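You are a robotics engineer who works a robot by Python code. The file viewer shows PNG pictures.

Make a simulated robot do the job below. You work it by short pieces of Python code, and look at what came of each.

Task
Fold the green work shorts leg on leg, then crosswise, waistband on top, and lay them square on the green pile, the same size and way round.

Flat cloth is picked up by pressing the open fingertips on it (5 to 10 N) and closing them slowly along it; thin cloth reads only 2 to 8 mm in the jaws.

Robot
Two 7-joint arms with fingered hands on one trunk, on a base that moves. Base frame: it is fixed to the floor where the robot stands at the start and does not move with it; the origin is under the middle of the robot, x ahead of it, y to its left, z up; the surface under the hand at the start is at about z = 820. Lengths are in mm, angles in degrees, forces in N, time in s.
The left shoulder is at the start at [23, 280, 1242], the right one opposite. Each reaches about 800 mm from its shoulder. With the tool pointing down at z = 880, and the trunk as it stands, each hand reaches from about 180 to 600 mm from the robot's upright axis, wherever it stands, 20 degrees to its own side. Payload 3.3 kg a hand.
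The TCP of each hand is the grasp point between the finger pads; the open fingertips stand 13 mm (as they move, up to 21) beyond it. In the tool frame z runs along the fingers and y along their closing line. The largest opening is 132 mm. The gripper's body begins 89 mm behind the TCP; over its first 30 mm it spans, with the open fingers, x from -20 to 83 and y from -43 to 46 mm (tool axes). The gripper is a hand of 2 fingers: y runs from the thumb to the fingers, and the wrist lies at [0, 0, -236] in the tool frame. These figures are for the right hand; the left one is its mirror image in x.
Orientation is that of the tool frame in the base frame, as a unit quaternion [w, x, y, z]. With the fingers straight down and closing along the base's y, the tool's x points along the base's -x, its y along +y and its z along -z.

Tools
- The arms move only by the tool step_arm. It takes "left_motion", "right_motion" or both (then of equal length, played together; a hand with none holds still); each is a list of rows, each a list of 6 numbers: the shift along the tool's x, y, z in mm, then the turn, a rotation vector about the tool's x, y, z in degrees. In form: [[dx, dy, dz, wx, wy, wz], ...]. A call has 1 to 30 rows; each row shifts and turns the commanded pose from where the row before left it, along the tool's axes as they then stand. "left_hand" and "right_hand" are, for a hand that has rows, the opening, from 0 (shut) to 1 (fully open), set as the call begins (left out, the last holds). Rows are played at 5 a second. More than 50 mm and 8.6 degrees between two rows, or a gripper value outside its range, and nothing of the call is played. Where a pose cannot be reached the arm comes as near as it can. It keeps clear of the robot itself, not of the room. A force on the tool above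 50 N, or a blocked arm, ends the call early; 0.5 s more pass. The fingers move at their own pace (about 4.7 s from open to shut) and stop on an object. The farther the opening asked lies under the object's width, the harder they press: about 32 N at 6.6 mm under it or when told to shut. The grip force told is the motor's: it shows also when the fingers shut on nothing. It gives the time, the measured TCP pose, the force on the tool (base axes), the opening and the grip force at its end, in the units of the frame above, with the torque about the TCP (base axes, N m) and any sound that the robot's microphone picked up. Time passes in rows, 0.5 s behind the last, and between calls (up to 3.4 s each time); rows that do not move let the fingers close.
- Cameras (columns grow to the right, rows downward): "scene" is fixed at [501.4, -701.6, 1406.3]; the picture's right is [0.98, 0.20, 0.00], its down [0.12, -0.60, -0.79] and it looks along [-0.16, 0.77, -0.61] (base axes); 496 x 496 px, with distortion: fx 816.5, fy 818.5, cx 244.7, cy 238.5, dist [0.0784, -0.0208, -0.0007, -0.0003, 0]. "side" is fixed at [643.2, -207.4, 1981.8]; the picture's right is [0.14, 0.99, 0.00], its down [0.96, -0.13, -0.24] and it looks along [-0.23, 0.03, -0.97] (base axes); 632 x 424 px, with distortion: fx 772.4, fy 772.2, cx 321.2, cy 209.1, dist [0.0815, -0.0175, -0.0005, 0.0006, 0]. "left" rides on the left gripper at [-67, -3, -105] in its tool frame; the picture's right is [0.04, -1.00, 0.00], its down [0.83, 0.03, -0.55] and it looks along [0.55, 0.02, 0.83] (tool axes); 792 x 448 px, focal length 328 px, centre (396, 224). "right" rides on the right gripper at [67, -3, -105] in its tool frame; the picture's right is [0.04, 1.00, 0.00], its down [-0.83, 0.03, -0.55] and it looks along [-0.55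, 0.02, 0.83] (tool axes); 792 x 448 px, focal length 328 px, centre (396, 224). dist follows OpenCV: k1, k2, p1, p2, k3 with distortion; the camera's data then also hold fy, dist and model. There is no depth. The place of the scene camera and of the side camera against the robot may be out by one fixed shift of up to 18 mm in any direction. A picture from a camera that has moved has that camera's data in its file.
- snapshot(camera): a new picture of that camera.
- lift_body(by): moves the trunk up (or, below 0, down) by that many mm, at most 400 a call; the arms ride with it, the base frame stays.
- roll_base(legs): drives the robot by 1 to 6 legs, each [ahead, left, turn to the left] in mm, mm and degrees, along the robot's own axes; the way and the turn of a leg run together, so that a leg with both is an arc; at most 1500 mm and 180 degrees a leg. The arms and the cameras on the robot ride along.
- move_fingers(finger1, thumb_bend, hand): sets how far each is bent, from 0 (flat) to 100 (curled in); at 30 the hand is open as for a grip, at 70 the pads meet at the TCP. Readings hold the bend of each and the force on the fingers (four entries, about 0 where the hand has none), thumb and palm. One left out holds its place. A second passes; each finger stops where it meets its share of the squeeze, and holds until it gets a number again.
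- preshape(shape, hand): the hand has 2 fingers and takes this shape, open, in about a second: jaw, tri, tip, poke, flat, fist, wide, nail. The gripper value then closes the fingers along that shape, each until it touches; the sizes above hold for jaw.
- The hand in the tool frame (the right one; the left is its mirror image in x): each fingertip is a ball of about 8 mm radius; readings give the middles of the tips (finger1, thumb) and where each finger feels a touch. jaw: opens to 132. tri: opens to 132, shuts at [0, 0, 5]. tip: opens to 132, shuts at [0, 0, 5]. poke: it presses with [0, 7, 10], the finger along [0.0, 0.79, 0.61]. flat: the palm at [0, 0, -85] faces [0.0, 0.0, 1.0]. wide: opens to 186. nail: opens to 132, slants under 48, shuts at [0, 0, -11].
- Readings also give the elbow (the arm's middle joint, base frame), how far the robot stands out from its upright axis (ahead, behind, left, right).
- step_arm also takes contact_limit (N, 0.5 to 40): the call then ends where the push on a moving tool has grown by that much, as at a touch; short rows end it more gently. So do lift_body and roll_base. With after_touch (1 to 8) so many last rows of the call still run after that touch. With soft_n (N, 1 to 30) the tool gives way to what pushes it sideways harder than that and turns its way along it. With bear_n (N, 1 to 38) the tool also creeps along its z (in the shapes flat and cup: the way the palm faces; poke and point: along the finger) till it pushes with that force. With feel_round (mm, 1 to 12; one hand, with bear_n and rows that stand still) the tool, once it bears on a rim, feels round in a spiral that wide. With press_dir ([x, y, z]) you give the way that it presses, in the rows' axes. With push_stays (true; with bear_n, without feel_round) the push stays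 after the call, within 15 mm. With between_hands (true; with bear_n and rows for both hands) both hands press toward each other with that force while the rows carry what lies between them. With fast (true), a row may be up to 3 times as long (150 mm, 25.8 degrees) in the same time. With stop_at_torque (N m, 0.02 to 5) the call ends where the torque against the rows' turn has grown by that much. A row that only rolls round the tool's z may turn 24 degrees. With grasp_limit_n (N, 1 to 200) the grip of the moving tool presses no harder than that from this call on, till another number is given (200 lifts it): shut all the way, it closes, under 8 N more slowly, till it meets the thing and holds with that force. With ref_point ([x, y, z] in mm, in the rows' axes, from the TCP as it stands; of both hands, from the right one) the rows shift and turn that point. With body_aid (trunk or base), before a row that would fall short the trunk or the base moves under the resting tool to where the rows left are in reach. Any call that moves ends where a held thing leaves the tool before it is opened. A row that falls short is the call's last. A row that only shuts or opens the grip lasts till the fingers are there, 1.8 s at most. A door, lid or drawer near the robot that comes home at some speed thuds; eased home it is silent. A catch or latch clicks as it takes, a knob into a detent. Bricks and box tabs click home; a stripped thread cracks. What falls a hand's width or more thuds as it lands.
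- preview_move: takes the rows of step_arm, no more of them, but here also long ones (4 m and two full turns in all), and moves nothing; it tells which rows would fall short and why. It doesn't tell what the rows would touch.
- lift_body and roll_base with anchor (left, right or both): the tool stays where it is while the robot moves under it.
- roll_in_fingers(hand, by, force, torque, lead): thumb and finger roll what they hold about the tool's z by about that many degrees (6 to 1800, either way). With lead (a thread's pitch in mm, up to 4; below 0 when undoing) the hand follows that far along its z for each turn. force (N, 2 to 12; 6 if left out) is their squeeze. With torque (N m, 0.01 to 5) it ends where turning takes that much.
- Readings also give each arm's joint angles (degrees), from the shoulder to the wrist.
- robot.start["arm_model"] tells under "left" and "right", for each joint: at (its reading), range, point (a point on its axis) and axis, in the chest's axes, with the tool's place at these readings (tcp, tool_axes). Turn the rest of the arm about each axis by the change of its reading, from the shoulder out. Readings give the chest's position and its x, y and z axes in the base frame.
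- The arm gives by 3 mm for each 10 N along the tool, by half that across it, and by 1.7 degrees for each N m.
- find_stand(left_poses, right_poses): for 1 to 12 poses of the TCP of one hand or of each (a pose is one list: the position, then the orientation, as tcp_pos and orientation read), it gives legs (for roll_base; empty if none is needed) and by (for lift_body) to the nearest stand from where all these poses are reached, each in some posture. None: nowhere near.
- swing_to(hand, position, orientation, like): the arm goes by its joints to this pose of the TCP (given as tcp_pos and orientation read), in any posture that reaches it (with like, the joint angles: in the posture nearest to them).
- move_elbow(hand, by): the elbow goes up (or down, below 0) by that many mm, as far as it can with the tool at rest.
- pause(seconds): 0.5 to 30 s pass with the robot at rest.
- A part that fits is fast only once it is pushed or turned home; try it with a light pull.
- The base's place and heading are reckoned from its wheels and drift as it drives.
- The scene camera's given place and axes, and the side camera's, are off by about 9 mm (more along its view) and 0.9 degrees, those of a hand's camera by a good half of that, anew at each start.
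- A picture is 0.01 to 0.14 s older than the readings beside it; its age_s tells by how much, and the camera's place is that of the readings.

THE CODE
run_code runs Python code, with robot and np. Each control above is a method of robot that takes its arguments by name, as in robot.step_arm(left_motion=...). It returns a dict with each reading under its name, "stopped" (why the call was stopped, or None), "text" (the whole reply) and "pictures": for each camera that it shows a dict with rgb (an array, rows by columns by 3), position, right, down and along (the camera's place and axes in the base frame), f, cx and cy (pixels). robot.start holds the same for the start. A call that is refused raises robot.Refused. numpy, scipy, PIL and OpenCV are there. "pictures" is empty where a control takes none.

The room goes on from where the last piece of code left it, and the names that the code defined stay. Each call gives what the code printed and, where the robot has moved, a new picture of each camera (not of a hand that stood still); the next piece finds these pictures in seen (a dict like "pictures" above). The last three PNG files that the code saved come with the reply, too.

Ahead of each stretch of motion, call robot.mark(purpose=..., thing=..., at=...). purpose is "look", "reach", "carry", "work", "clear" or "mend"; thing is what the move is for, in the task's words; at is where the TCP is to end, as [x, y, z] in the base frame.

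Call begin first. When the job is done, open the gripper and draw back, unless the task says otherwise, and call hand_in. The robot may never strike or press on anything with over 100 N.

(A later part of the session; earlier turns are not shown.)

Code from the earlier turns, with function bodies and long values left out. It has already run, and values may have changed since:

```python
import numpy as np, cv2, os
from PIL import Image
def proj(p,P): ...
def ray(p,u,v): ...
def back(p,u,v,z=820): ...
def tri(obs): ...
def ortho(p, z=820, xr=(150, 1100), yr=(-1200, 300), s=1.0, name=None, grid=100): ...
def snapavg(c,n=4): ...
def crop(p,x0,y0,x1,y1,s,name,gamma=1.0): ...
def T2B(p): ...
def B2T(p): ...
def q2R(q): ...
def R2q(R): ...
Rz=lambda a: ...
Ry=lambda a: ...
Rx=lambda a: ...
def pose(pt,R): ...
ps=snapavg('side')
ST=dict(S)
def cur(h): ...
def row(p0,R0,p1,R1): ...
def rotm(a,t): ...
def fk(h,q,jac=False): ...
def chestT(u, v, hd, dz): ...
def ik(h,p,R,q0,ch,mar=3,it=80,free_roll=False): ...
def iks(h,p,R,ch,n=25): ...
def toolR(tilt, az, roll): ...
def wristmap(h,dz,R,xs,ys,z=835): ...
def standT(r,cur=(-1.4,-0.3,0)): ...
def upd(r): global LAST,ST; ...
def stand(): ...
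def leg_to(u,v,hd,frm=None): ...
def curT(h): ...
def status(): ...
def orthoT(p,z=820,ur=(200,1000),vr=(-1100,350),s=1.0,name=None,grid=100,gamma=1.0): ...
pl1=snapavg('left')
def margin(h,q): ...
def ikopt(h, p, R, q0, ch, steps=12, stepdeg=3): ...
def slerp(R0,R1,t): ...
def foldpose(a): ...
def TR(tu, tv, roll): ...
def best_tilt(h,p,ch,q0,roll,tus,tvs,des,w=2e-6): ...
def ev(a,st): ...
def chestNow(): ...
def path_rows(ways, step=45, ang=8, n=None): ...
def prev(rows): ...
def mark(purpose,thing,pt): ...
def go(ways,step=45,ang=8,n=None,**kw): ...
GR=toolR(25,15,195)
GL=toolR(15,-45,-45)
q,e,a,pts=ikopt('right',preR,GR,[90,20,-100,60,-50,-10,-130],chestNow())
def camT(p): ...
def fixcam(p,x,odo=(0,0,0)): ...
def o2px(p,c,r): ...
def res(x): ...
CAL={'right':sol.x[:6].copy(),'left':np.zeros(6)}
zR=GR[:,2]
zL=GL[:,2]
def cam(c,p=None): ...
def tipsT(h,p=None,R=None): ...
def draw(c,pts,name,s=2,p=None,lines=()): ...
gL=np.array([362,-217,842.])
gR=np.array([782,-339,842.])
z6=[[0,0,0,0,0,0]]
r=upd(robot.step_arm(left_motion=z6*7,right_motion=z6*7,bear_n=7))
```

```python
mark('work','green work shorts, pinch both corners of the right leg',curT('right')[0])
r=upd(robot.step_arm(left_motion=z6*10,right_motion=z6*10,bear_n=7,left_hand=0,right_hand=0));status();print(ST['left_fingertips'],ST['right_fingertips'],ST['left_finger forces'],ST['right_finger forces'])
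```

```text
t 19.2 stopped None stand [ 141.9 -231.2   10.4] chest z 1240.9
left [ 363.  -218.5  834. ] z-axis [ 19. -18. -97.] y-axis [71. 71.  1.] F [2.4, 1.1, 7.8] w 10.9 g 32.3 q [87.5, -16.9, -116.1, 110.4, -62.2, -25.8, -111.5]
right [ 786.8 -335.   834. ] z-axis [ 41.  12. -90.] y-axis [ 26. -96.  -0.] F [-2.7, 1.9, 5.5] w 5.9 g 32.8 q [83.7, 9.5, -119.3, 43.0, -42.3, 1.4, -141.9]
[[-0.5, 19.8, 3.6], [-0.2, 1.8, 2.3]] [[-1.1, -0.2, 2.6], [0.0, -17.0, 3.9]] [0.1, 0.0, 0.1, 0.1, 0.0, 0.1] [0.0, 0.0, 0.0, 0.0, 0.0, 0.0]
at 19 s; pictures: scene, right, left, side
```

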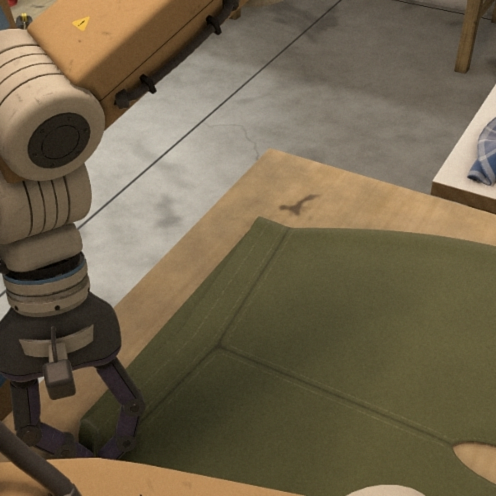

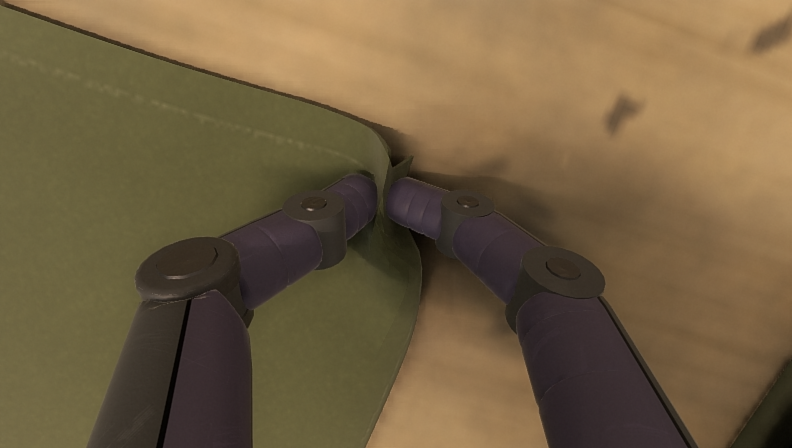

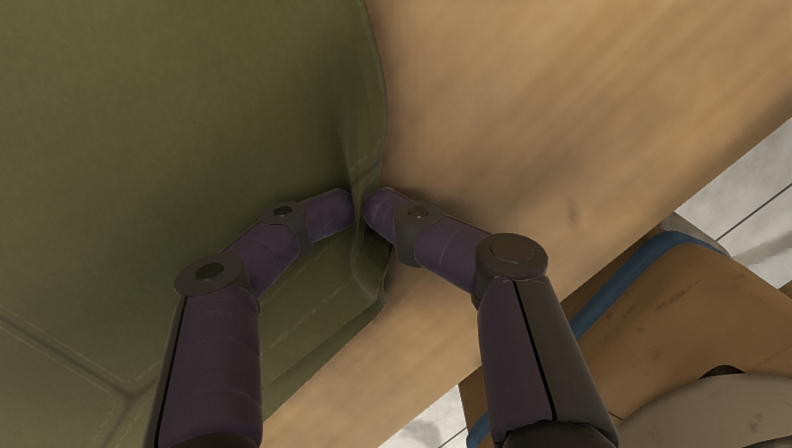

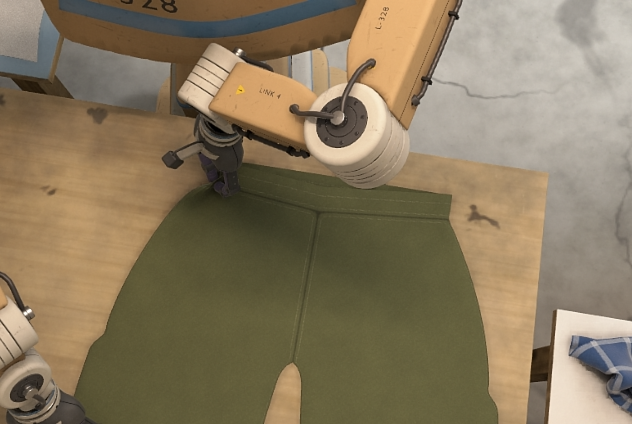

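```python
pL0,RL0=curT('left');pR0,RR0=curT('right')
RLm=TR(0,-28,-5);RL1=TR(15,-35,35);RRm=TR(33,48,180);RR1=TR(28,25,165)
pL1=np.array([368,108,850.]);pR1=np.array([786,243,850.])
def fp(a):
    c,s=np.cos(np.radians(a)),np.sin(np.radians(a));w=(1-c)/2
    pL=pL0*(1-w)+pL1*w+[0,0,140*s];pR=pR0*(1-w)+pR1*w+[0,0,262*s]
    if a<=88: t=a/88;return pL,slerp(RL0,RLm,t),pR,slerp(RR0,RRm,t)
    t=(a-88)/92;return pL,slerp(RLm,RL1,t),pR,slerp(RRm,RR1,t)
qL=np.array(ST['left_joint angles']);qR=np.array(ST['right_joint angles'])
sE=(142,-45,45);s0=stand()
seq=[(a,s0) for a in(0,20,40,60,75,88)]+[(88,tuple(np.array(s0)*(1-t)+np.array(sE)*t)) for t in(.25,.5,.75,1)]+[(a,sE) for a in(105,125,150,180)]
for a,st in seq:
    pL,Rl,pR,Rr=fp(a);ch=chestT(*st,0)
    l=ikopt('left',pL,Rl,qL,ch);r=ikopt('right',pR,Rr,qR,ch);qL,qR=l[0],r[0]
    print(a,np.round(st),'L %.0f m%.0f'%(l[1],margin('left',l[0]).min()),l[0].round(),'R %.0f m%.0f'%(r[1],margin('right',r[0]).min()),r[0].round(),r[3][3].round())
def foldways(angs):
    W=[fp(a) for a in angs];return {'left':[(w[0],w[1]) for w in W],'right':[(w[2],w[3]) for w in W]}
up=list(np.linspace(0,88,19)[1:])
prev(path_rows(foldways(up)))
```

```text
0 [ 142. -231.   10.] L 0 m9 [  81.  -14. -111.  110.  -69.  -29. -114.] R 0 m28 [  83.    9. -118.   41.  -43.    1. -144.] [ 502. -469. 1187.]
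20 [ 142. -231.   10.] L 0 m15 [  94.   -8. -109.  119.  -62.  -19. -103.] R 0 m37 [  92.   20. -110.   60.  -46.   -1. -134.] [ 508. -524. 1240.]
40 [ 142. -231.   10.] L 0 m16 [ 102.    3. -108.  128.  -55.  -12.  -96.] R 0 m37 [  98.   21. -104.   65.  -47.    1. -124.] [ 506. -528. 1271.]
60 [ 142. -231.   10.] L 0 m9 [ 105.   19. -106.  135.  -52.   -6.  -95.] R 0 m38 [ 101.   15. -100.   62.  -45.    0. -113.] [ 506. -496. 1286.]
75 [ 142. -231.   10.] L 0 m6 [ 106.   32. -106.  138.  -51.    0.  -97.] R 0 m29 [ 100.    6.  -99.   55.  -40.   -1. -106.] [ 501. -452. 1285.]
88 [ 142. -231.   10.] L 0 m6 [ 105.   44. -105.  138.  -51.    6. -101.] R 0 m18 [  98.   -5.  -97.   42.  -35.   -1. -103.] [ 489. -399. 1272.]
88 [ 142. -185.   19.] L 0 m17 [ 103.   25. -103.  127.  -50.    8. -100.] R 0 m44 [ 97.  23. -92.  76. -40. -16. -99.] [ 548. -435. 1270.]
88 [ 142. -138.   28.] L 0 m29 [ 103.    7. -102.  115.  -47.   11. -101.] R 0 m41 [ 98.  47. -91.  98. -43. -21. -94.] [ 577. -444. 1267.]
88 [142. -92.  36.] L 0 m14 [ 101.   -9.  -98.  102.  -51.   14. -105.] R 0 m30 [ 94.  71. -83. 114. -48. -22. -94.] [ 583. -444. 1251.]
88 [142. -45.  45.] L 4 m1 [  97.  -22.  -94.   91.  -56.   15. -112.] R 0 m18 [ 67.  98. -59. 126. -43. -16. -95.] [ 558. -438. 1261.]
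105 [142 -45  45] L 0 m9 [  98.  -14.  -96.   96.  -52.   16. -107.] R 0 m24 [ 93.  75. -78. 119. -60. -26. -83.] [ 622. -349. 1251.]
125 [142 -45  45] L 0 m20 [  96.   -3. -101.  101.  -47.   14. -104.] R 0 m30 [ 105.   54. -102.  104.  -54.  -28.  -74.] [ 646. -244. 1283.]
150 [142 -45  45] L 0 m29 [  88.    6. -103.  101.  -45.    9. -105.] R 0 m33 [ 90.  33. -96.  78. -51. -29. -79.] [ 637. -139. 1235.]
180 [142 -45  45] L 0 m35 [  73.   12. -102.   96.  -43.   -0. -107.] R 0 m36 [  69.   13.  -76.   38.  -39.  -31. -111.] [ 578.  -62. 1141.]
rows 18 | every row is in reach
left fingertips at the last pose, as now bent (base frame): [[339.0, -149.0, 966.0], [333.0, -163.0, 975.0]]
right fingertips at the last pose, as now bent (base frame): [[740.0, -280.0, 1098.0], [744.0, -269.0, 1111.0]]
at 19 s; pictures: scene, side
```

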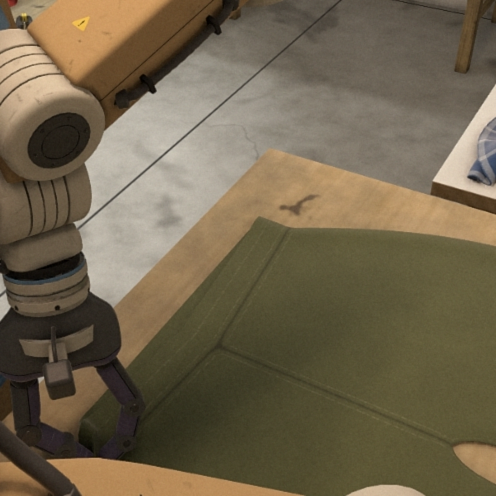

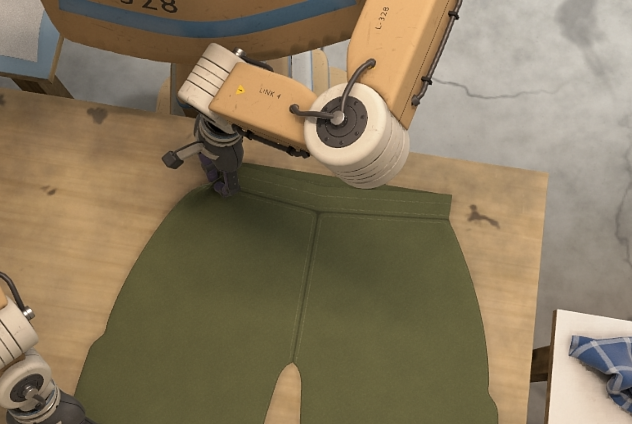

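```python
def fp(a):
    c,s=np.cos(np.radians(a)),np.sin(np.radians(a));k=1-0.09*abs(np.sin(np.radians(2*a)));w=(1-c*k)/2
    pL=pL0*(1-w)+pL1*w+[0,0,138*s*k];pR=pR0*(1-w)+pR1*w+[0,0,258*s*k]
    if a<=88: t=a/88;return pL,slerp(RL0,RLm,t),pR,slerp(RR0,RRm,t)
    t=(a-88)/92;return pL,slerp(RLm,RL1,t),pR,slerp(RRm,RR1,t)
up=[2,5]+list(np.linspace(5,88,19)[1:])
mark('work','green work shorts, fold the right leg onto the left',fp(88)[2])
r=go(foldways(up));status()
```

```text
t 23.8 stopped None stand [ 141.9 -231.2   10.4] chest z 1241.5
left [366.  -60.1 976. ] z-axis [ -0. -48. -88.] y-axis [  9.  88. -47.] F [2.1, -0.8, 0.4] w 10.1 g 31.7 q [99.5, 44.4, -99.6, 137.4, -55.0, 5.3, -101.3]
right [ 786.9  -55.5 1094.8] z-axis [ 55.  62. -57.] y-axis [ -0. -68. -74.] F [-2.7, 0.4, -0.8] w 5.0 g 23.9 q [95.4, -3.4, -91.7, 43.5, -37.1, -4.8, -107.7]
at 24 s; pictures: scene, right, left, side
```

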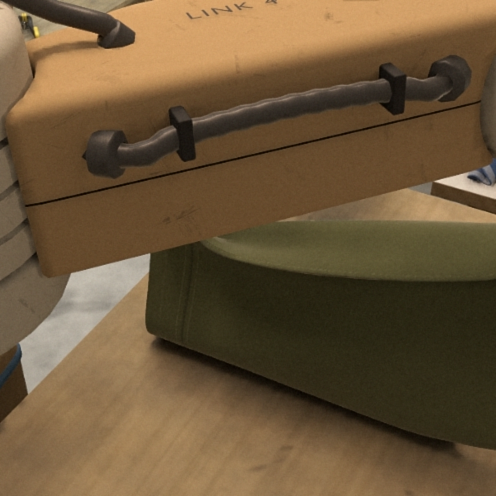

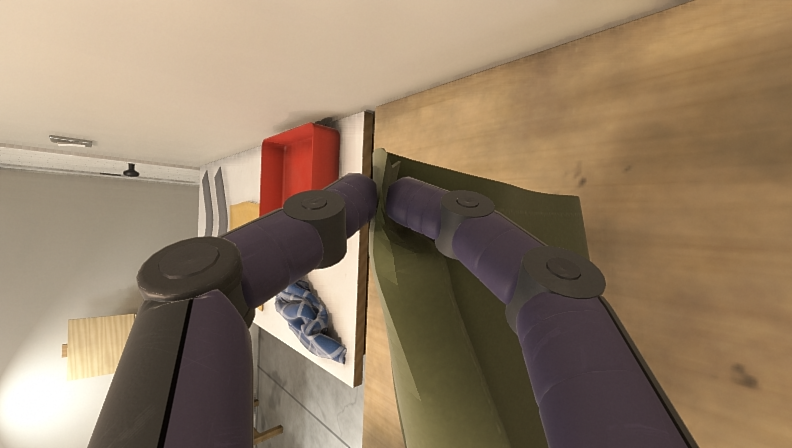

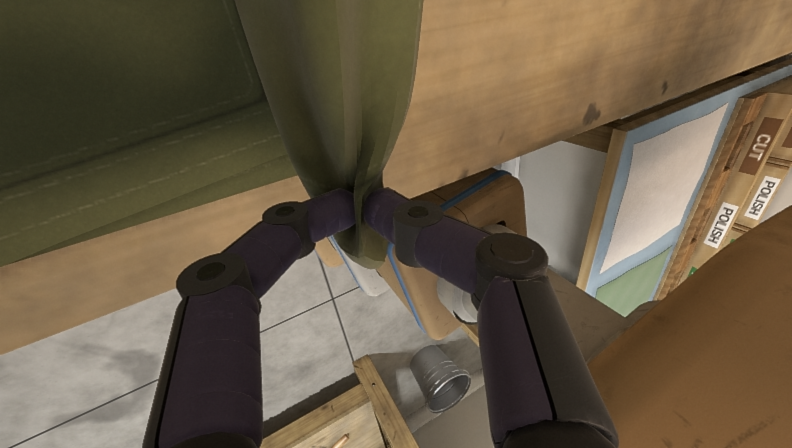

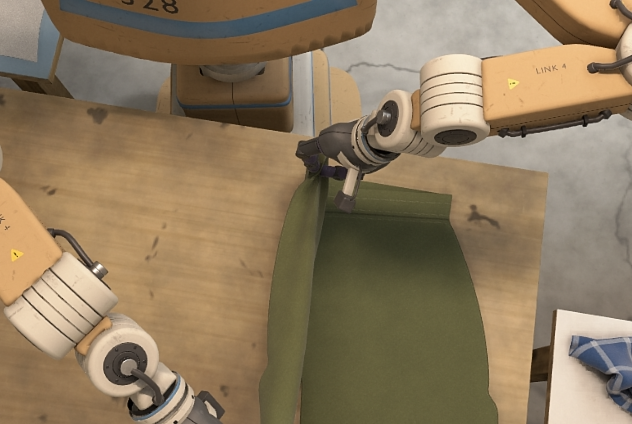

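```python
lg=leg_to(135,-70,40);print(lg)
mark('work','green work shorts, fold the right leg onto the left',curT('right')[0])
r=upd(robot.roll_base(legs=[lg],anchor='both'));status()
```

```text
[63.06511052152021, 150.44204362318268, 29.6]
t 28.3 stopped None stand [139.3 -85.8  36.5] chest z 1240.6
left [367.4 -69.  975.5] z-axis [ -1. -47. -88.] y-axis [  9.  88. -47.] F [2.1, -0.4, 0.1] w 10.4 g 31.7 q [98.6, -10.5, -96.6, 99.4, -53.1, 13.7, -107.0]
right [ 788.7  -69.7 1093.6] z-axis [ 55.  61. -57.] y-axis [ -1. -67. -74.] F [-2.4, 0.0, -0.9] w 5.0 g 32.4 q [93.4, 73.7, -84.1, 115.6, -46.9, -21.9, -94.9]
at 28 s; pictures: scene, right, left, side
```

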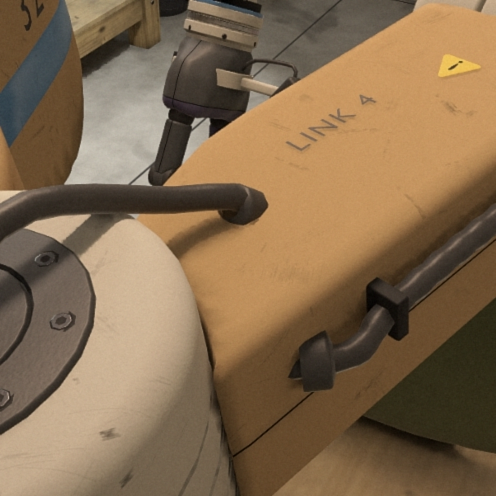

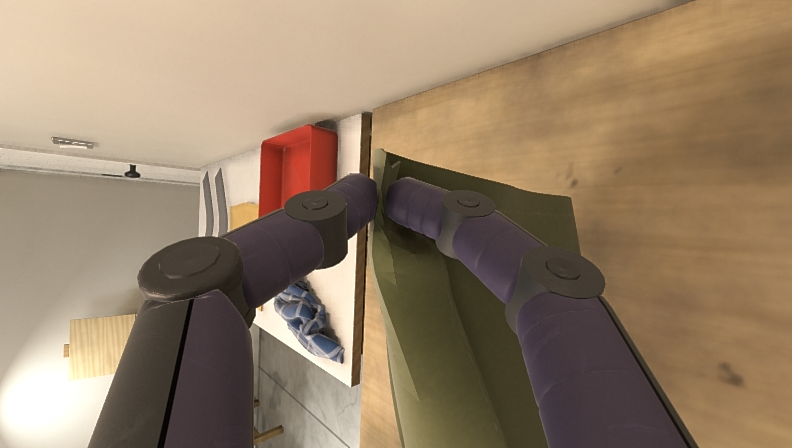

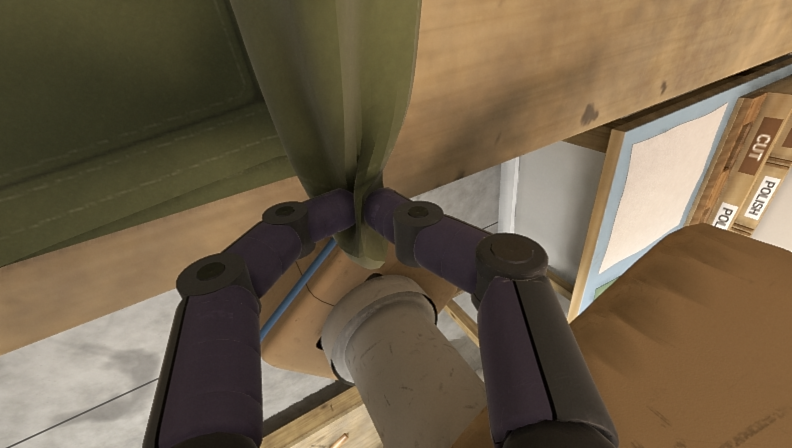

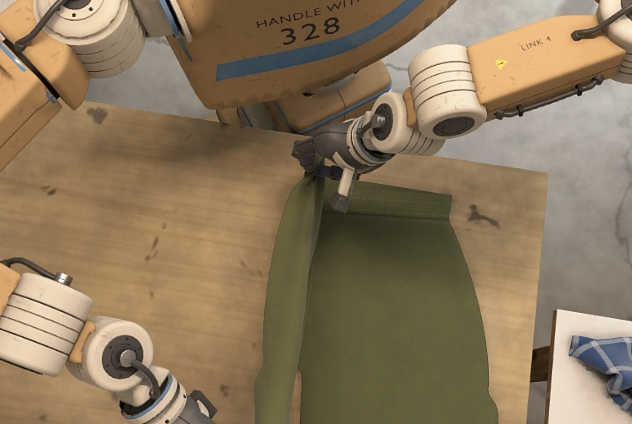

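```python
pLm,RLm_=curT('left');pRm,RRm_=curT('right')
pL1=np.array([371,104,852.]);pR1=np.array([782,238,852.])
RL1=TR(15,-38,30);RR1=TR(33,30,168)
def fp2(t):
    a=np.radians(90*t);k=1-0.10*np.sin(2*a);s,c=np.sin(a)*k,np.cos(a)*k
    def f(pm,p1): return np.array([pm[0]+(p1[0]-pm[0])*min(1,3*t),pm[1]+(p1[1]-pm[1])*s,p1[2]+(pm[2]-p1[2])*c])
    return f(pLm,pL1),slerp(RLm_,RL1,t),f(pRm,pR1),slerp(RRm_,RR1,t)
def ways2(ts):
    W=[fp2(a) for a in ts];return {'left':[(w[0],w[1]) for w in W],'right':[(w[2],w[3]) for w in W]}
qL=np.array(ST['left_joint angles']);qR=np.array(ST['right_joint angles'])
for t in(.25,.5,.75,1):
    pL,Rl,pR,Rr=fp2(t);ch=chestNow()
    l=ikopt('left',pL,Rl,qL,ch);r=ikopt('right',pR,Rr,qR,ch);qL,qR=l[0],r[0]
    print(t,pL,pR,'L %.0f m%.0f'%(l[1],margin('left',l[0]).min()),l[0].round(),'R %.0f m%.0f'%(r[1],margin('right',r[0]).min()),r[0].round(),r[3][3].round())
for tu,tv in((33,30),(35,35),(40,30),(45,25),(50,20),(35,40)):
    RR1=TR(tu,tv,168);print(tu,tv);prev(path_rows(ways2(np.linspace(0,1,21)[1:])))
```

```text
0.25 [370.1  -7.5 958. ] [ 783.7   39.7 1059.4] L 0 m25 [  96.    2. -102.  105.  -47.   12. -106.] R 0 m36 [ 94.  50. -92. 101. -48. -31. -86.] [ 615. -340. 1252.]
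0.5 [371.   41.1 930.6] [ 782.   126.1 1005.8] L 0 m37 [  90.   14. -103.  107.  -45.    9. -108.] R 0 m38 [ 87.  30. -90.  80. -46. -33. -89.] [ 611. -240. 1223.]
0.75 [371.   79.5 895.9] [782.  194.5 937.9] L 0 m39 [  81.   22. -102.  105.  -44.    5. -111.] R 0 m33 [  75.   10.  -78.   48.  -37.  -35. -111.] [ 566. -153. 1167.]
1 [371. 104. 852.] [782. 238. 852.] L 0 m43 [  71.   28.  -99.  101.  -41.    2. -115.] R 27 m1 [  65.  -13.  -38.    8.   -4.  -31. -171.] [ 487.  -80. 1139.]
33 30
rows 20 | right hand would fall short: row 18, 19, 20 (row 18: the arm is stretched; short by 6.0 mm and 0.0 degrees; the last pose is in reach with the trunk moved by -100.0 mm; with body_aid the robot looks for a place from which the rows are in reach)
left fingertips at the last pose, as now bent (base frame): [[380.0, 6.0, 837.0], [385.0, -6.0, 849.0]]
right fingertips at the last pose, as now bent (base frame): [[820.0, 5.0, 850.0], [827.0, 17.0, 859.0]]
35 35
rows 20 | right hand would fall short: row 19, 20 (row 19: the arm is stretched; short by 17.0 mm and 0.0 degrees; the last pose is in reach with the trunk moved by -50.0 mm; with body_aid the robot looks for a place from which the rows are in reach)
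left fingertips at the last pose, as now bent (base frame): [[380.0, 6.0, 837.0], [385.0, -6.0, 849.0]]
right fingertips at the last pose, as now bent (base frame): [[820.0, 5.0, 850.0], [826.0, 16.0, 860.0]]
40 30
rows 20 | right hand would fall short: row 18, 19, 20 (row 18: the arm is stretched; short by 6.0 mm and 0.0 degrees; the last pose is in reach with the trunk moved by -100.0 mm; with body_aid the robot looks for a place from which the rows are in reach)
left fingertips at the last pose, as now bent (base frame): [[380.0, 6.0, 837.0], [385.0, -6.0, 849.0]]
right fingertips at the last pose, as now bent (base frame): [[820.0, 5.0, 850.0], [827.0, 16.0, 859.0]]
45 25
rows 20 | right hand would fall short: row 18, 19, 20 (row 18: the arm is stretched; short by 15.0 mm and 1.0 degrees; the last pose is in reach with the trunk moved by -100.0 mm; with body_aid the robot looks for a place from which the rows are in reach)
left fingertips at the last pose, as now bent (base frame): [[380.0, 6.0, 837.0], [385.0, -6.0, 849.0]]
right fingertips at the last pose, as now bent (base frame): [[820.0, 4.0, 850.0], [827.0, 16.0, 858.0]]
50 20
rows 20 | right hand would fall short: row 17, 18, 19, 20 (row 17: the arm is stretched; short by 5.0 mm and 0.0 degrees; the last pose is in reach with the trunk moved by -150.0 mm; with body_aid the robot looks for a place from which the rows are in reach)
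left fingertips at the last pose, as now bent (base frame): [[380.0, 6.0, 837.0], [385.0, -6.0, 849.0]]
right fingertips at the last pose, as now bent (base frame): [[820.0, 5.0, 851.0], [827.0, 17.0, 858.0]]
35 40
rows 20 | right hand would fall short: row 19, 20 (row 19: the arm is stretched; short by 5.0 mm and 0.0 degrees; the last pose is in reach with the trunk moved by -150.0 mm; with body_aid the robot looks for a place from which the rows are in reach)
left fingertips at the last pose, as now bent (base frame): [[380.0, 6.0, 837.0], [385.0, -6.0, 849.0]]
right fingertips at the last pose, as now bent (base frame): [[820.0, 5.0, 850.0], [826.0, 15.0, 861.0]]
at 30 s; pictures: scene, side
```

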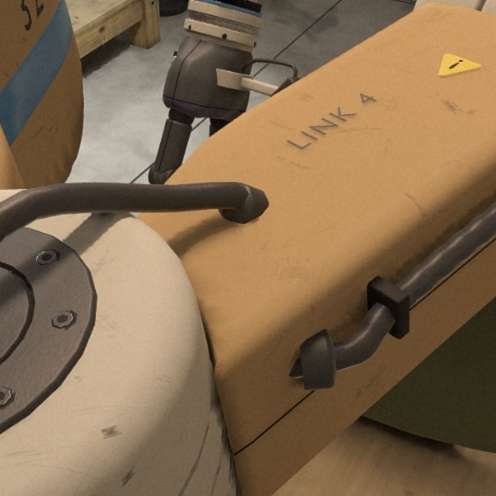

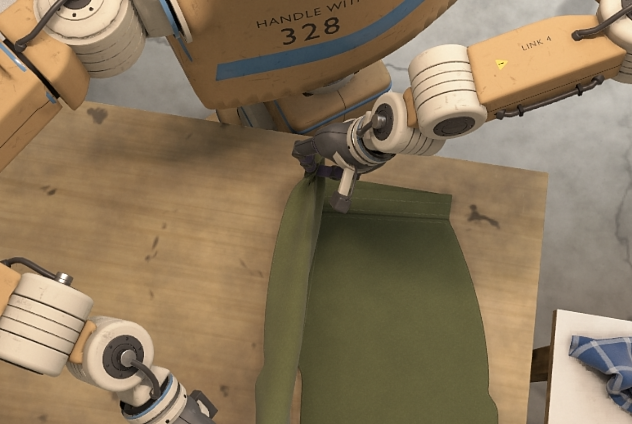

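```python
lg=leg_to(137,-36,41);print(lg)
mark('work','green work shorts, fold the right leg onto the left',(785,28,1094))
r=upd(robot.roll_base(legs=[lg]));status()
pLm,RLm_=curT('left');pRm,RRm_=curT('right')
def fp2(t):
    def f(pm,p1):
        a0=np.arctan2(pm[1]+45,pm[2]-830);r0=np.hypot(pm[1]+45,pm[2]-830);a1=np.arctan2(p1[1]+45,p1[2]-830);r1=np.hypot(p1[1]+45,p1[2]-830)
        a=a0+(a1-a0)*t;rr=(r0+(r1-r0)*t)*(1-0.07*np.sin(np.pi*t))
        return np.array([pm[0]+(p1[0]-pm[0])*min(1,3*t),-45+rr*np.sin(a),830+rr*np.cos(a)])
    return f(pLm,pL1),slerp(RLm_,RL1,t),f(pRm,pR1),slerp(RRm_,RR1,t)
for tu,tv in((28,20),(30,25),(33,30)):
    RR1=TR(tu,tv,168);print(tu,tv);prev(path_rows(ways2(np.linspace(0,1,19)[1:])))
```

```text
[29.352257946665265, 40.29008765405853, 4.5]
t 31.3 stopped None stand [136.9 -36.7  41. ] chest z 1240.6
left [362.3  -0.5 975.6] z-axis [  3. -47. -88.] y-axis [  2.  88. -47.] F [2.0, -0.4, 0.0] w 10.1 g 31.7 q [98.6, -10.5, -96.6, 99.4, -53.1, 13.7, -107.0]
right [ 782.1   32.2 1093.6] z-axis [ 50.  66. -57.] y-axis [  5. -67. -74.] F [-2.0, -0.5, -0.9] w 5.0 g 32.3 q [93.3, 73.8, -84.1, 115.7, -46.8, -21.9, -94.9]
28 20
rows 18 | every row is in reach
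left fingertips at the last pose, as now bent (base frame): [[379.0, 6.0, 836.0], [384.0, -5.0, 849.0]]
right fingertips at the last pose, as now bent (base frame): [[820.0, 5.0, 850.0], [827.0, 18.0, 856.0]]
30 25
rows 18 | every row is in reach
left fingertips at the last pose, as now bent (base frame): [[379.0, 6.0, 836.0], [384.0, -5.0, 849.0]]
right fingertips at the last pose, as now bent (base frame): [[820.0, 5.0, 850.0], [827.0, 17.0, 857.0]]
33 30
rows 18 | every row is in reach
left fingertips at the last pose, as now bent (base frame): [[379.0, 6.0, 836.0], [384.0, -5.0, 849.0]]
right fingertips at the last pose, as now bent (base frame): [[820.0, 5.0, 850.0], [827.0, 17.0, 858.0]]
at 32 s; pictures: scene, right, left, side
```

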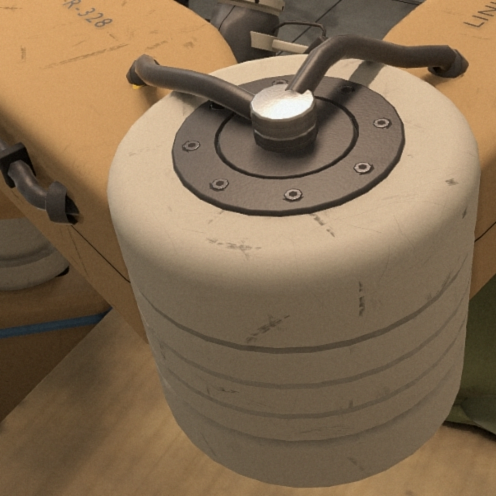

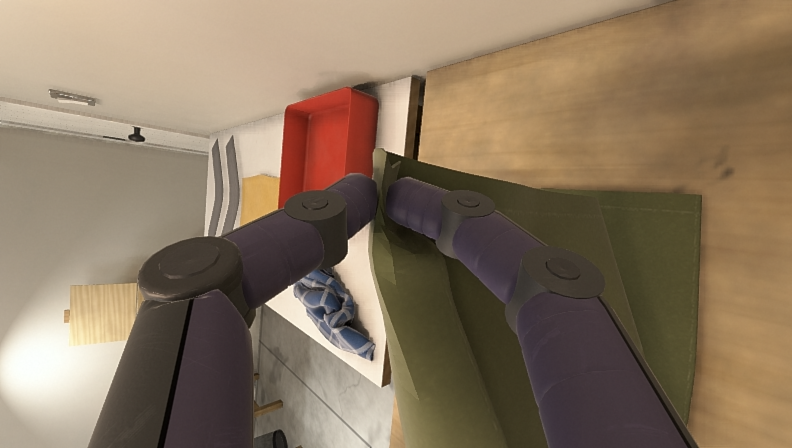

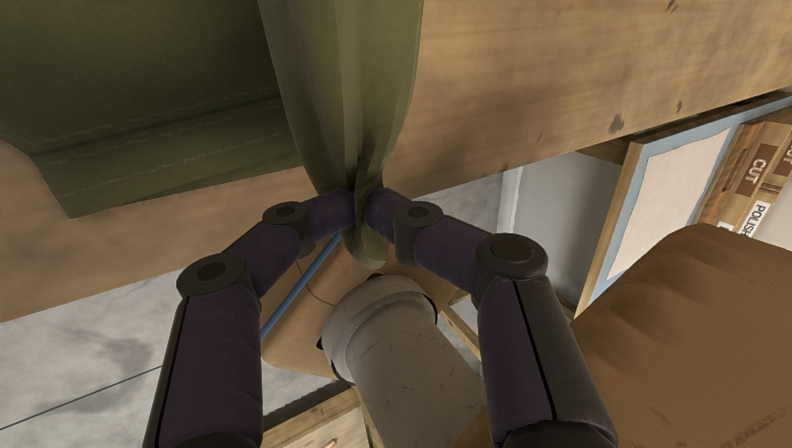

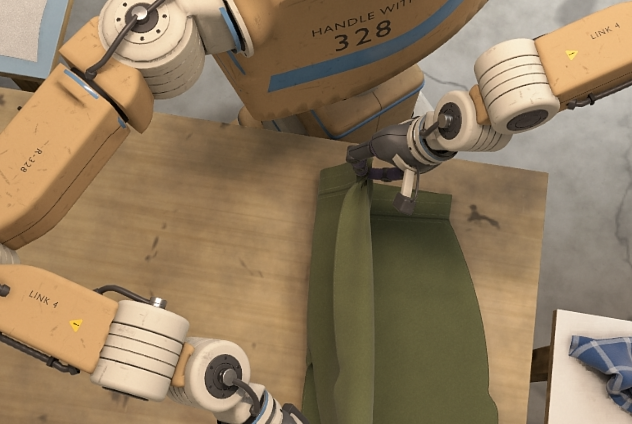

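```python
print('waist corner',back(cam('left'),70,217,830),back(cam('left'),32,157,828),'inner hem',back(cam('right'),702,195,824))
RR1=TR(28,20,168);pL1=np.array([370,104,857.]);pR1=np.array([785,238,857.])
mark('work','green work shorts, fold the right leg onto the left',pR1)
r=go(ways2(np.linspace(0,0.88,17)[1:]));status()
```

```text
waist corner [338.1 144.5 830. ] [374.7 144.2 828. ] inner hem [811.4 -28.3 824. ]
t 35.4 stopped None stand [137.  -36.8  41. ] chest z 1240.6
left [369.9  96.5 875. ] z-axis [ 23. -59. -78.] y-axis [-43.  65. -62.] F [2.4, 0.2, 0.1] w 9.2 g 31.4 q [77.9, 13.6, -103.9, 102.1, -40.1, 0.6, -107.4]
right [784.3 225.2 894.8] z-axis [ 48.  35. -81.] y-axis [-16. -87. -47.] F [-2.3, -0.8, 0.0] w 4.5 g 21.0 q [81.0, 12.5, -94.2, 44.2, -47.7, -22.7, -97.6]
at 35 s; pictures: scene, right, left, side
```

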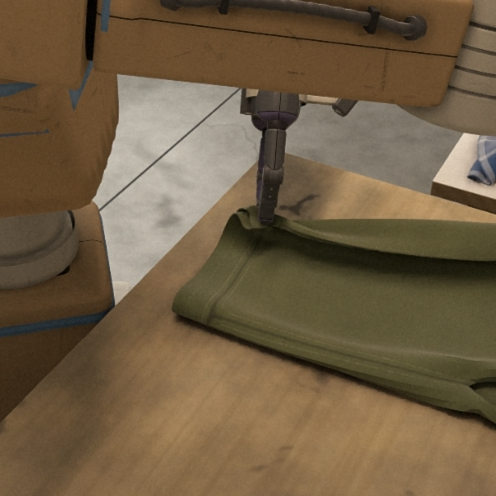

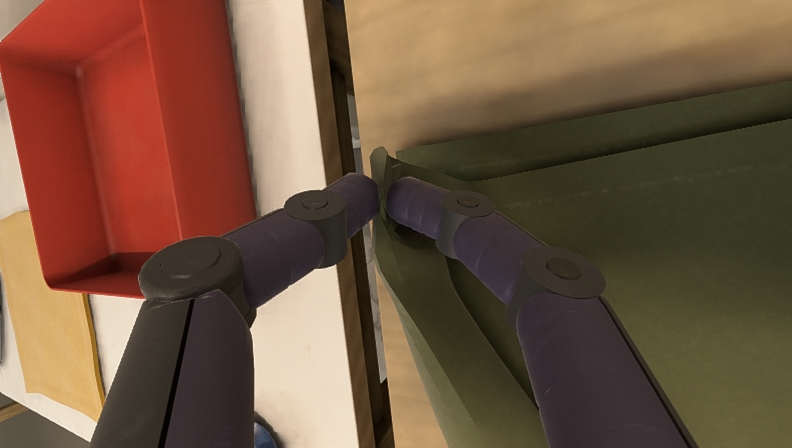

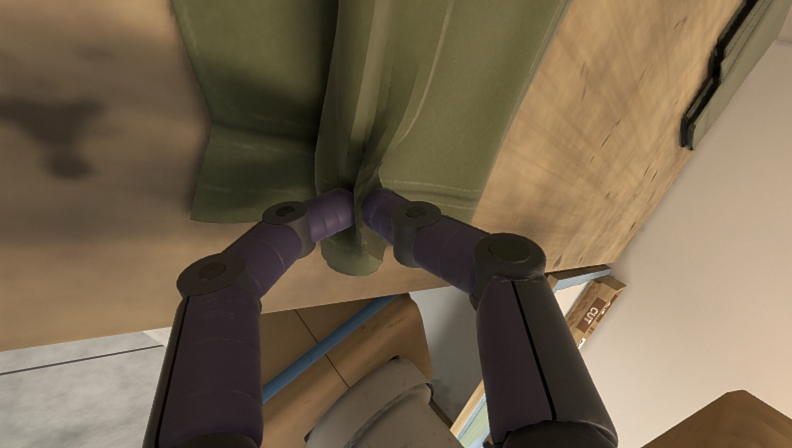

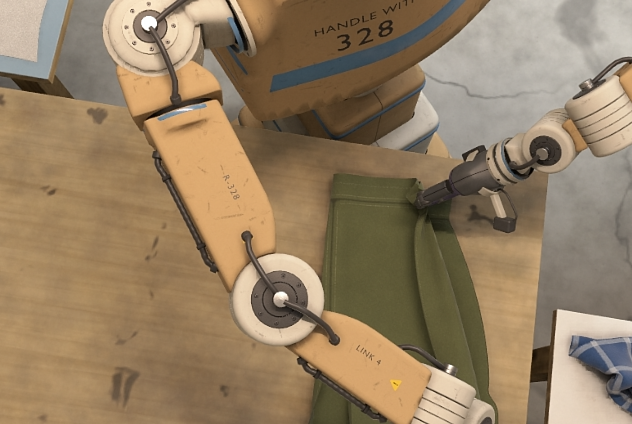

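```python
def orthoC(c,p=None,z=825,ur=(280,900),vr=(-150,350),s=1.6,grid=50,gamma=0.7):
    q=cam(c,p);q['rgb']=(255*(q['rgb']/255.)**gamma).astype(np.uint8);return ortho(q,z,ur,vr,s,None,grid)
def save(ims,name): Image.fromarray(np.hstack(ims)).save(name)
save([orthoC('side',ps),orthoC('side')],'o1.png');save([orthoC('left'),orthoC('right')],'o2.png')
crop(seen['scene'],150,180,496,440,4,'c1.png',0.7)
```

```text
at 35 s; pictures: o1.png, o2.png, c1.png
```

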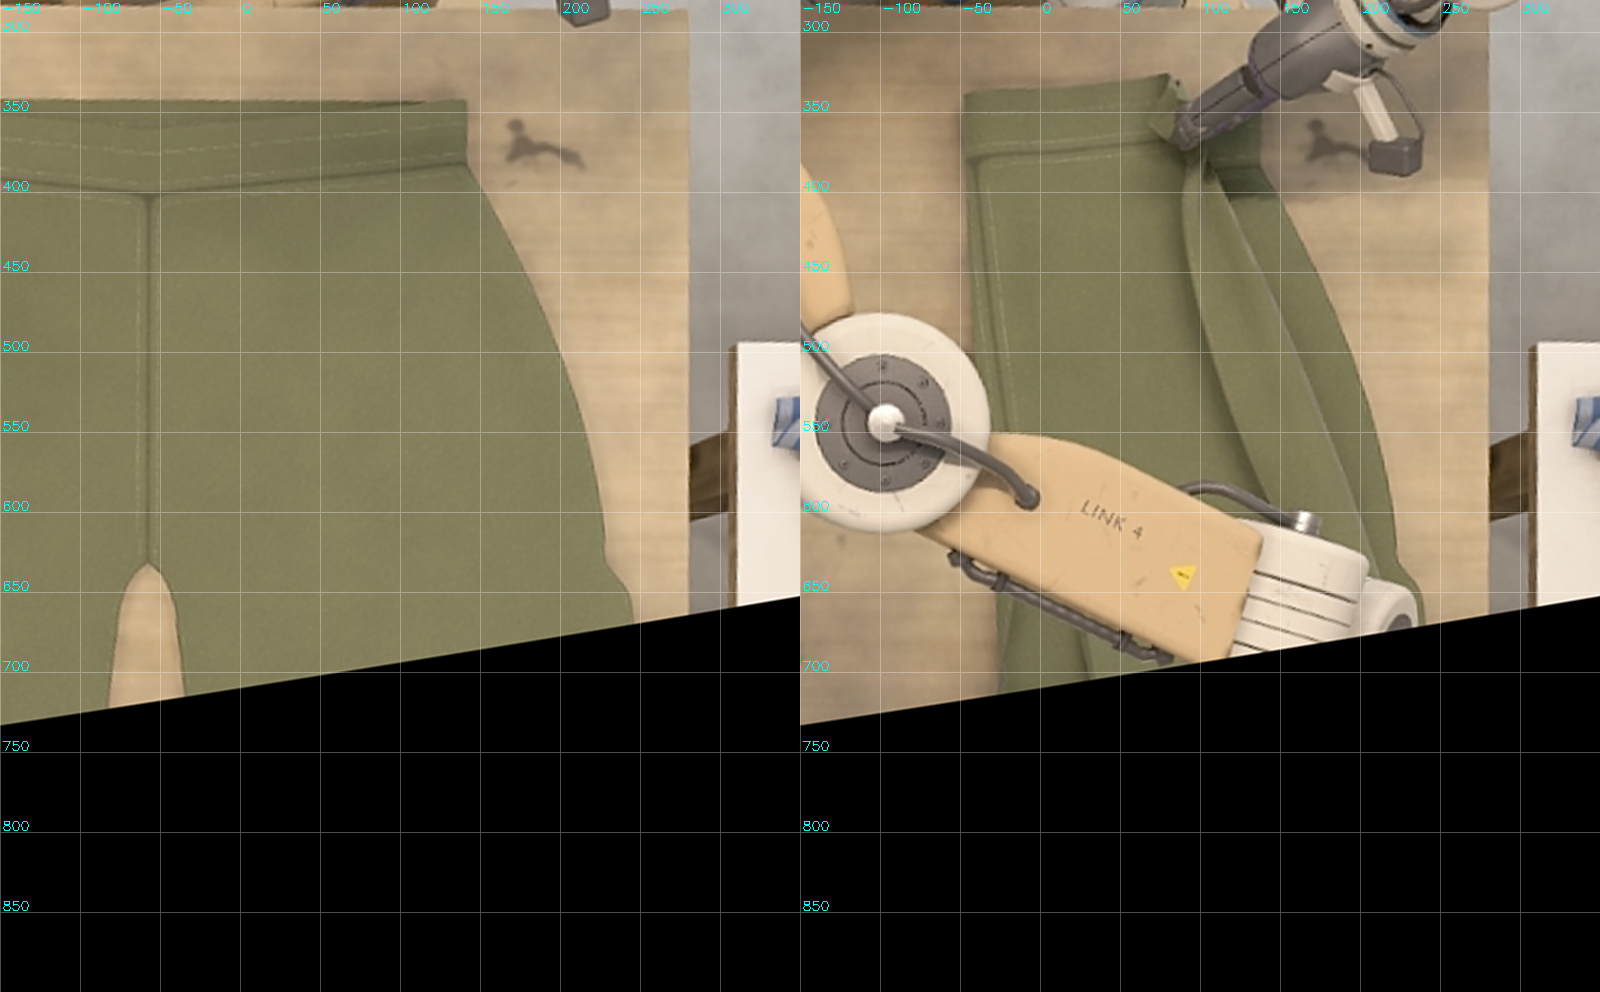

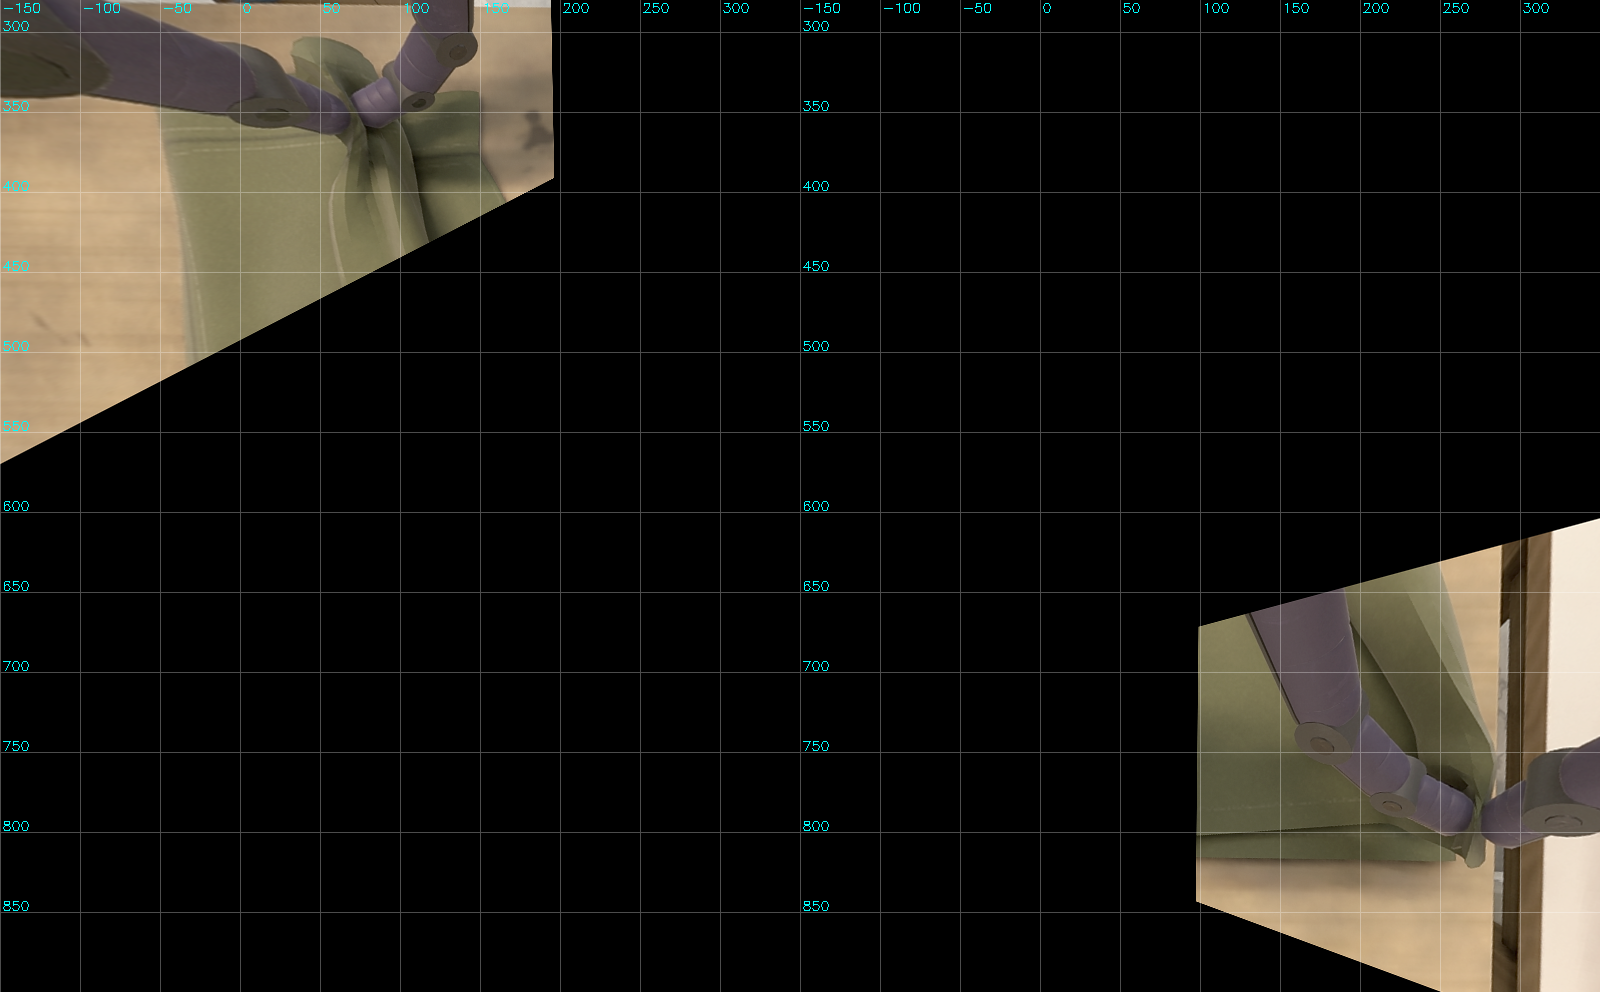

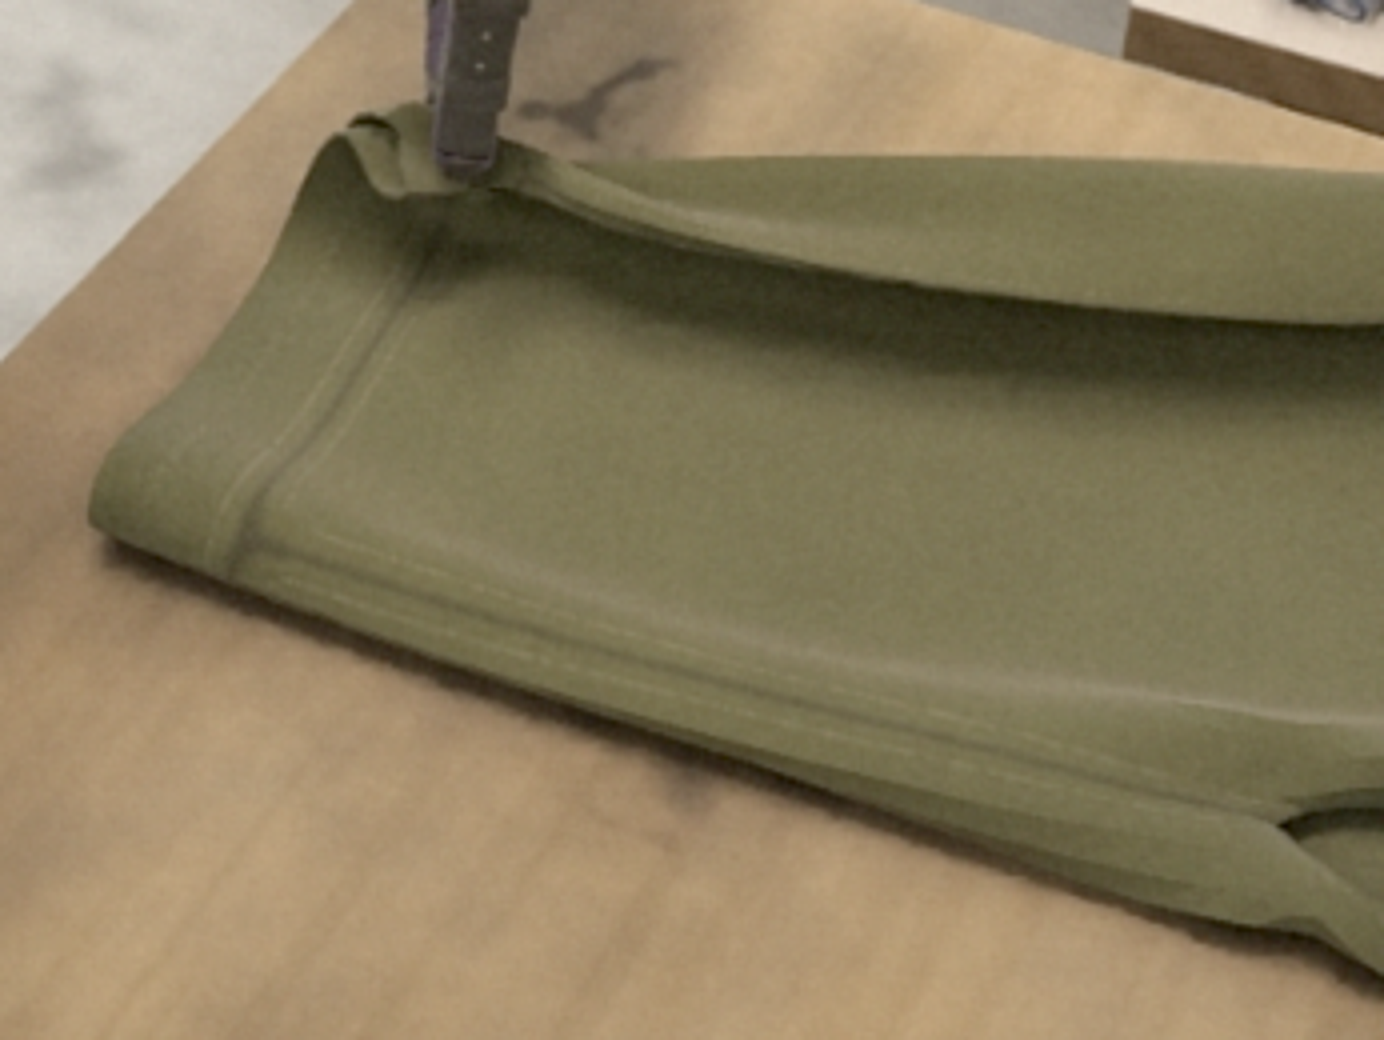

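```python
print(sorted(os.listdir('pics'))[-12:]);print(Image.open('pics/'+sorted(os.listdir('pics'))[-2]).info)
Cr=np.array([[0.04,1.0,0],[-0.83,0.03,-0.55],[-0.55,0.02,0.83]])
p_,R_=curT('right');q=cam('right');off=R_.T@(q['position']-p_);Cr=R_.T@np.stack([q['right'],q['down'],q['along']],1)
def mk(p,zx,yx):
    z=np.array(zx,float);z/=np.linalg.norm(z);y=np.array(yx,float);y-=z*(y@z);y/=np.linalg.norm(y);R=np.stack([np.cross(y,z),y,z],1);C=R@Cr
    return dict(position=np.array(p)+R@off,right=C[:,0],down=C[:,1],along=C[:,2],f=327.6,cx=396,cy=224)
for name,c,uv in[('apex',mk((786.9,-55.5,1094.8),(55,62,-57),(0,-68,-74)),(580,196)),('after ride',mk((782.1,32.2,1093.6),(50,66,-57),(5,-67,-74)),(598,190))]:
    print(name,[back(c,*uv,z=z) for z in(822,830,840,860)])
crop(seen['side'],290,150,520,424,4,'c1.png',0.7)
```

```text
['115_scene.json', '115_scene.png', '115_side.json', '115_side.png', '117_left.json', '117_left.png', '117_right.json', '117_right.png', '117_scene.json', '117_scene.png', '117_side.json', '117_side.png']
Traceback (most recent call last):
  File "code30", line 2, in <module>
    print(sorted(os.listdir('pics'))[-12:]);print(Image.open('pics/'+sorted(os.listdir('pics'))[-2]).info)
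                                                  ~~~~~~~~~~^^^^^^^^^^^^^^^^^^^^^^^^^^^^^^^^^^^^^^^^
PIL.UnidentifiedImageError: cannot identify image file 'pics/117_side.json'
at 35 s; pictures: none, as the robot has not moved
```

```python
import json
L=sorted([f for f in os.listdir('pics') if f.endswith('right.png')],key=lambda f:int(f.split('_')[0]));print(L)
print(open('pics/117_right.json').read())
def loadp(f):
    d=json.load(open('pics/'+f[:-4]+'.json'));d={k:(np.array(v) if isinstance(v,list) else v) for k,v in d.items()};d['rgb']=np.array(Image.open('pics/'+f).convert('RGB'));return d
for f in L[-4:]:
    q=cam('right',loadp(f));print(f,q['position'])
qa=cam('right',loadp(L[-4]));qb=cam('right',loadp(L[-2]))
for name,c,uv in[('apex',qa,(580,196)),('after ride',qb,(598,190))]:
    print(name,[back(c,*uv,z=z) for z in(822,830,840,860)])
crop(qb,380,130,792,448,3,'c2.png',0.6)
crop(seen['side'],290,150,520,424,4,'c1.png',0.7)
```

```text
['000_right.png', '001_right.png', '002_right.png', '003_right.png', '004_right.png', '005_right.png', '006_right.png', '033_right.png', '036_right.png', '055_right.png', '073_right.png', '075_right.png', '076_right.png', '077_right.png', '078_right.png', '079_right.png', '086_right.png', '087_right.png', '088_right.png', '089_right.png', '090_right.png', '092_right.png', '095_right.png', '097_right.png', '099_right.png', '101_right.png', '103_right.png', '110_right.png', '115_right.png', '117_right.png']
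{"position": [807.5, -67.5, 1004.9], "right": [-0.3715, -0.8104, -0.4531], "down": [-0.9269, 0.3517, 0.131], "along": [0.0532, 0.4686, -0.8818], "f": 327.6, "cx": 396.0, "cy": 224.0, "age_s": 0.039}
103_right.png [ 787.2 -154.2 1177.6]
110_right.png [ 787.1 -153.8 1177.8]
115_right.png [ 787.5  -51.4 1177.3]
117_right.png [ 792.9  171.7 1001.4]
apex [array([815.4, -44. , 822. ]), array([814.8, -46.5, 830. ]), array([814. , -49.6, 840. ]), array([812.4, -55.8, 860. ])]
after ride [array([813.3,  45.2, 822. ]), array([812.7,  43. , 830. ]), array([812. ,  40.3, 840. ]), array([810.5,  34.9, 860. ])]
at 35 s; pictures: c2.png, c1.png
```

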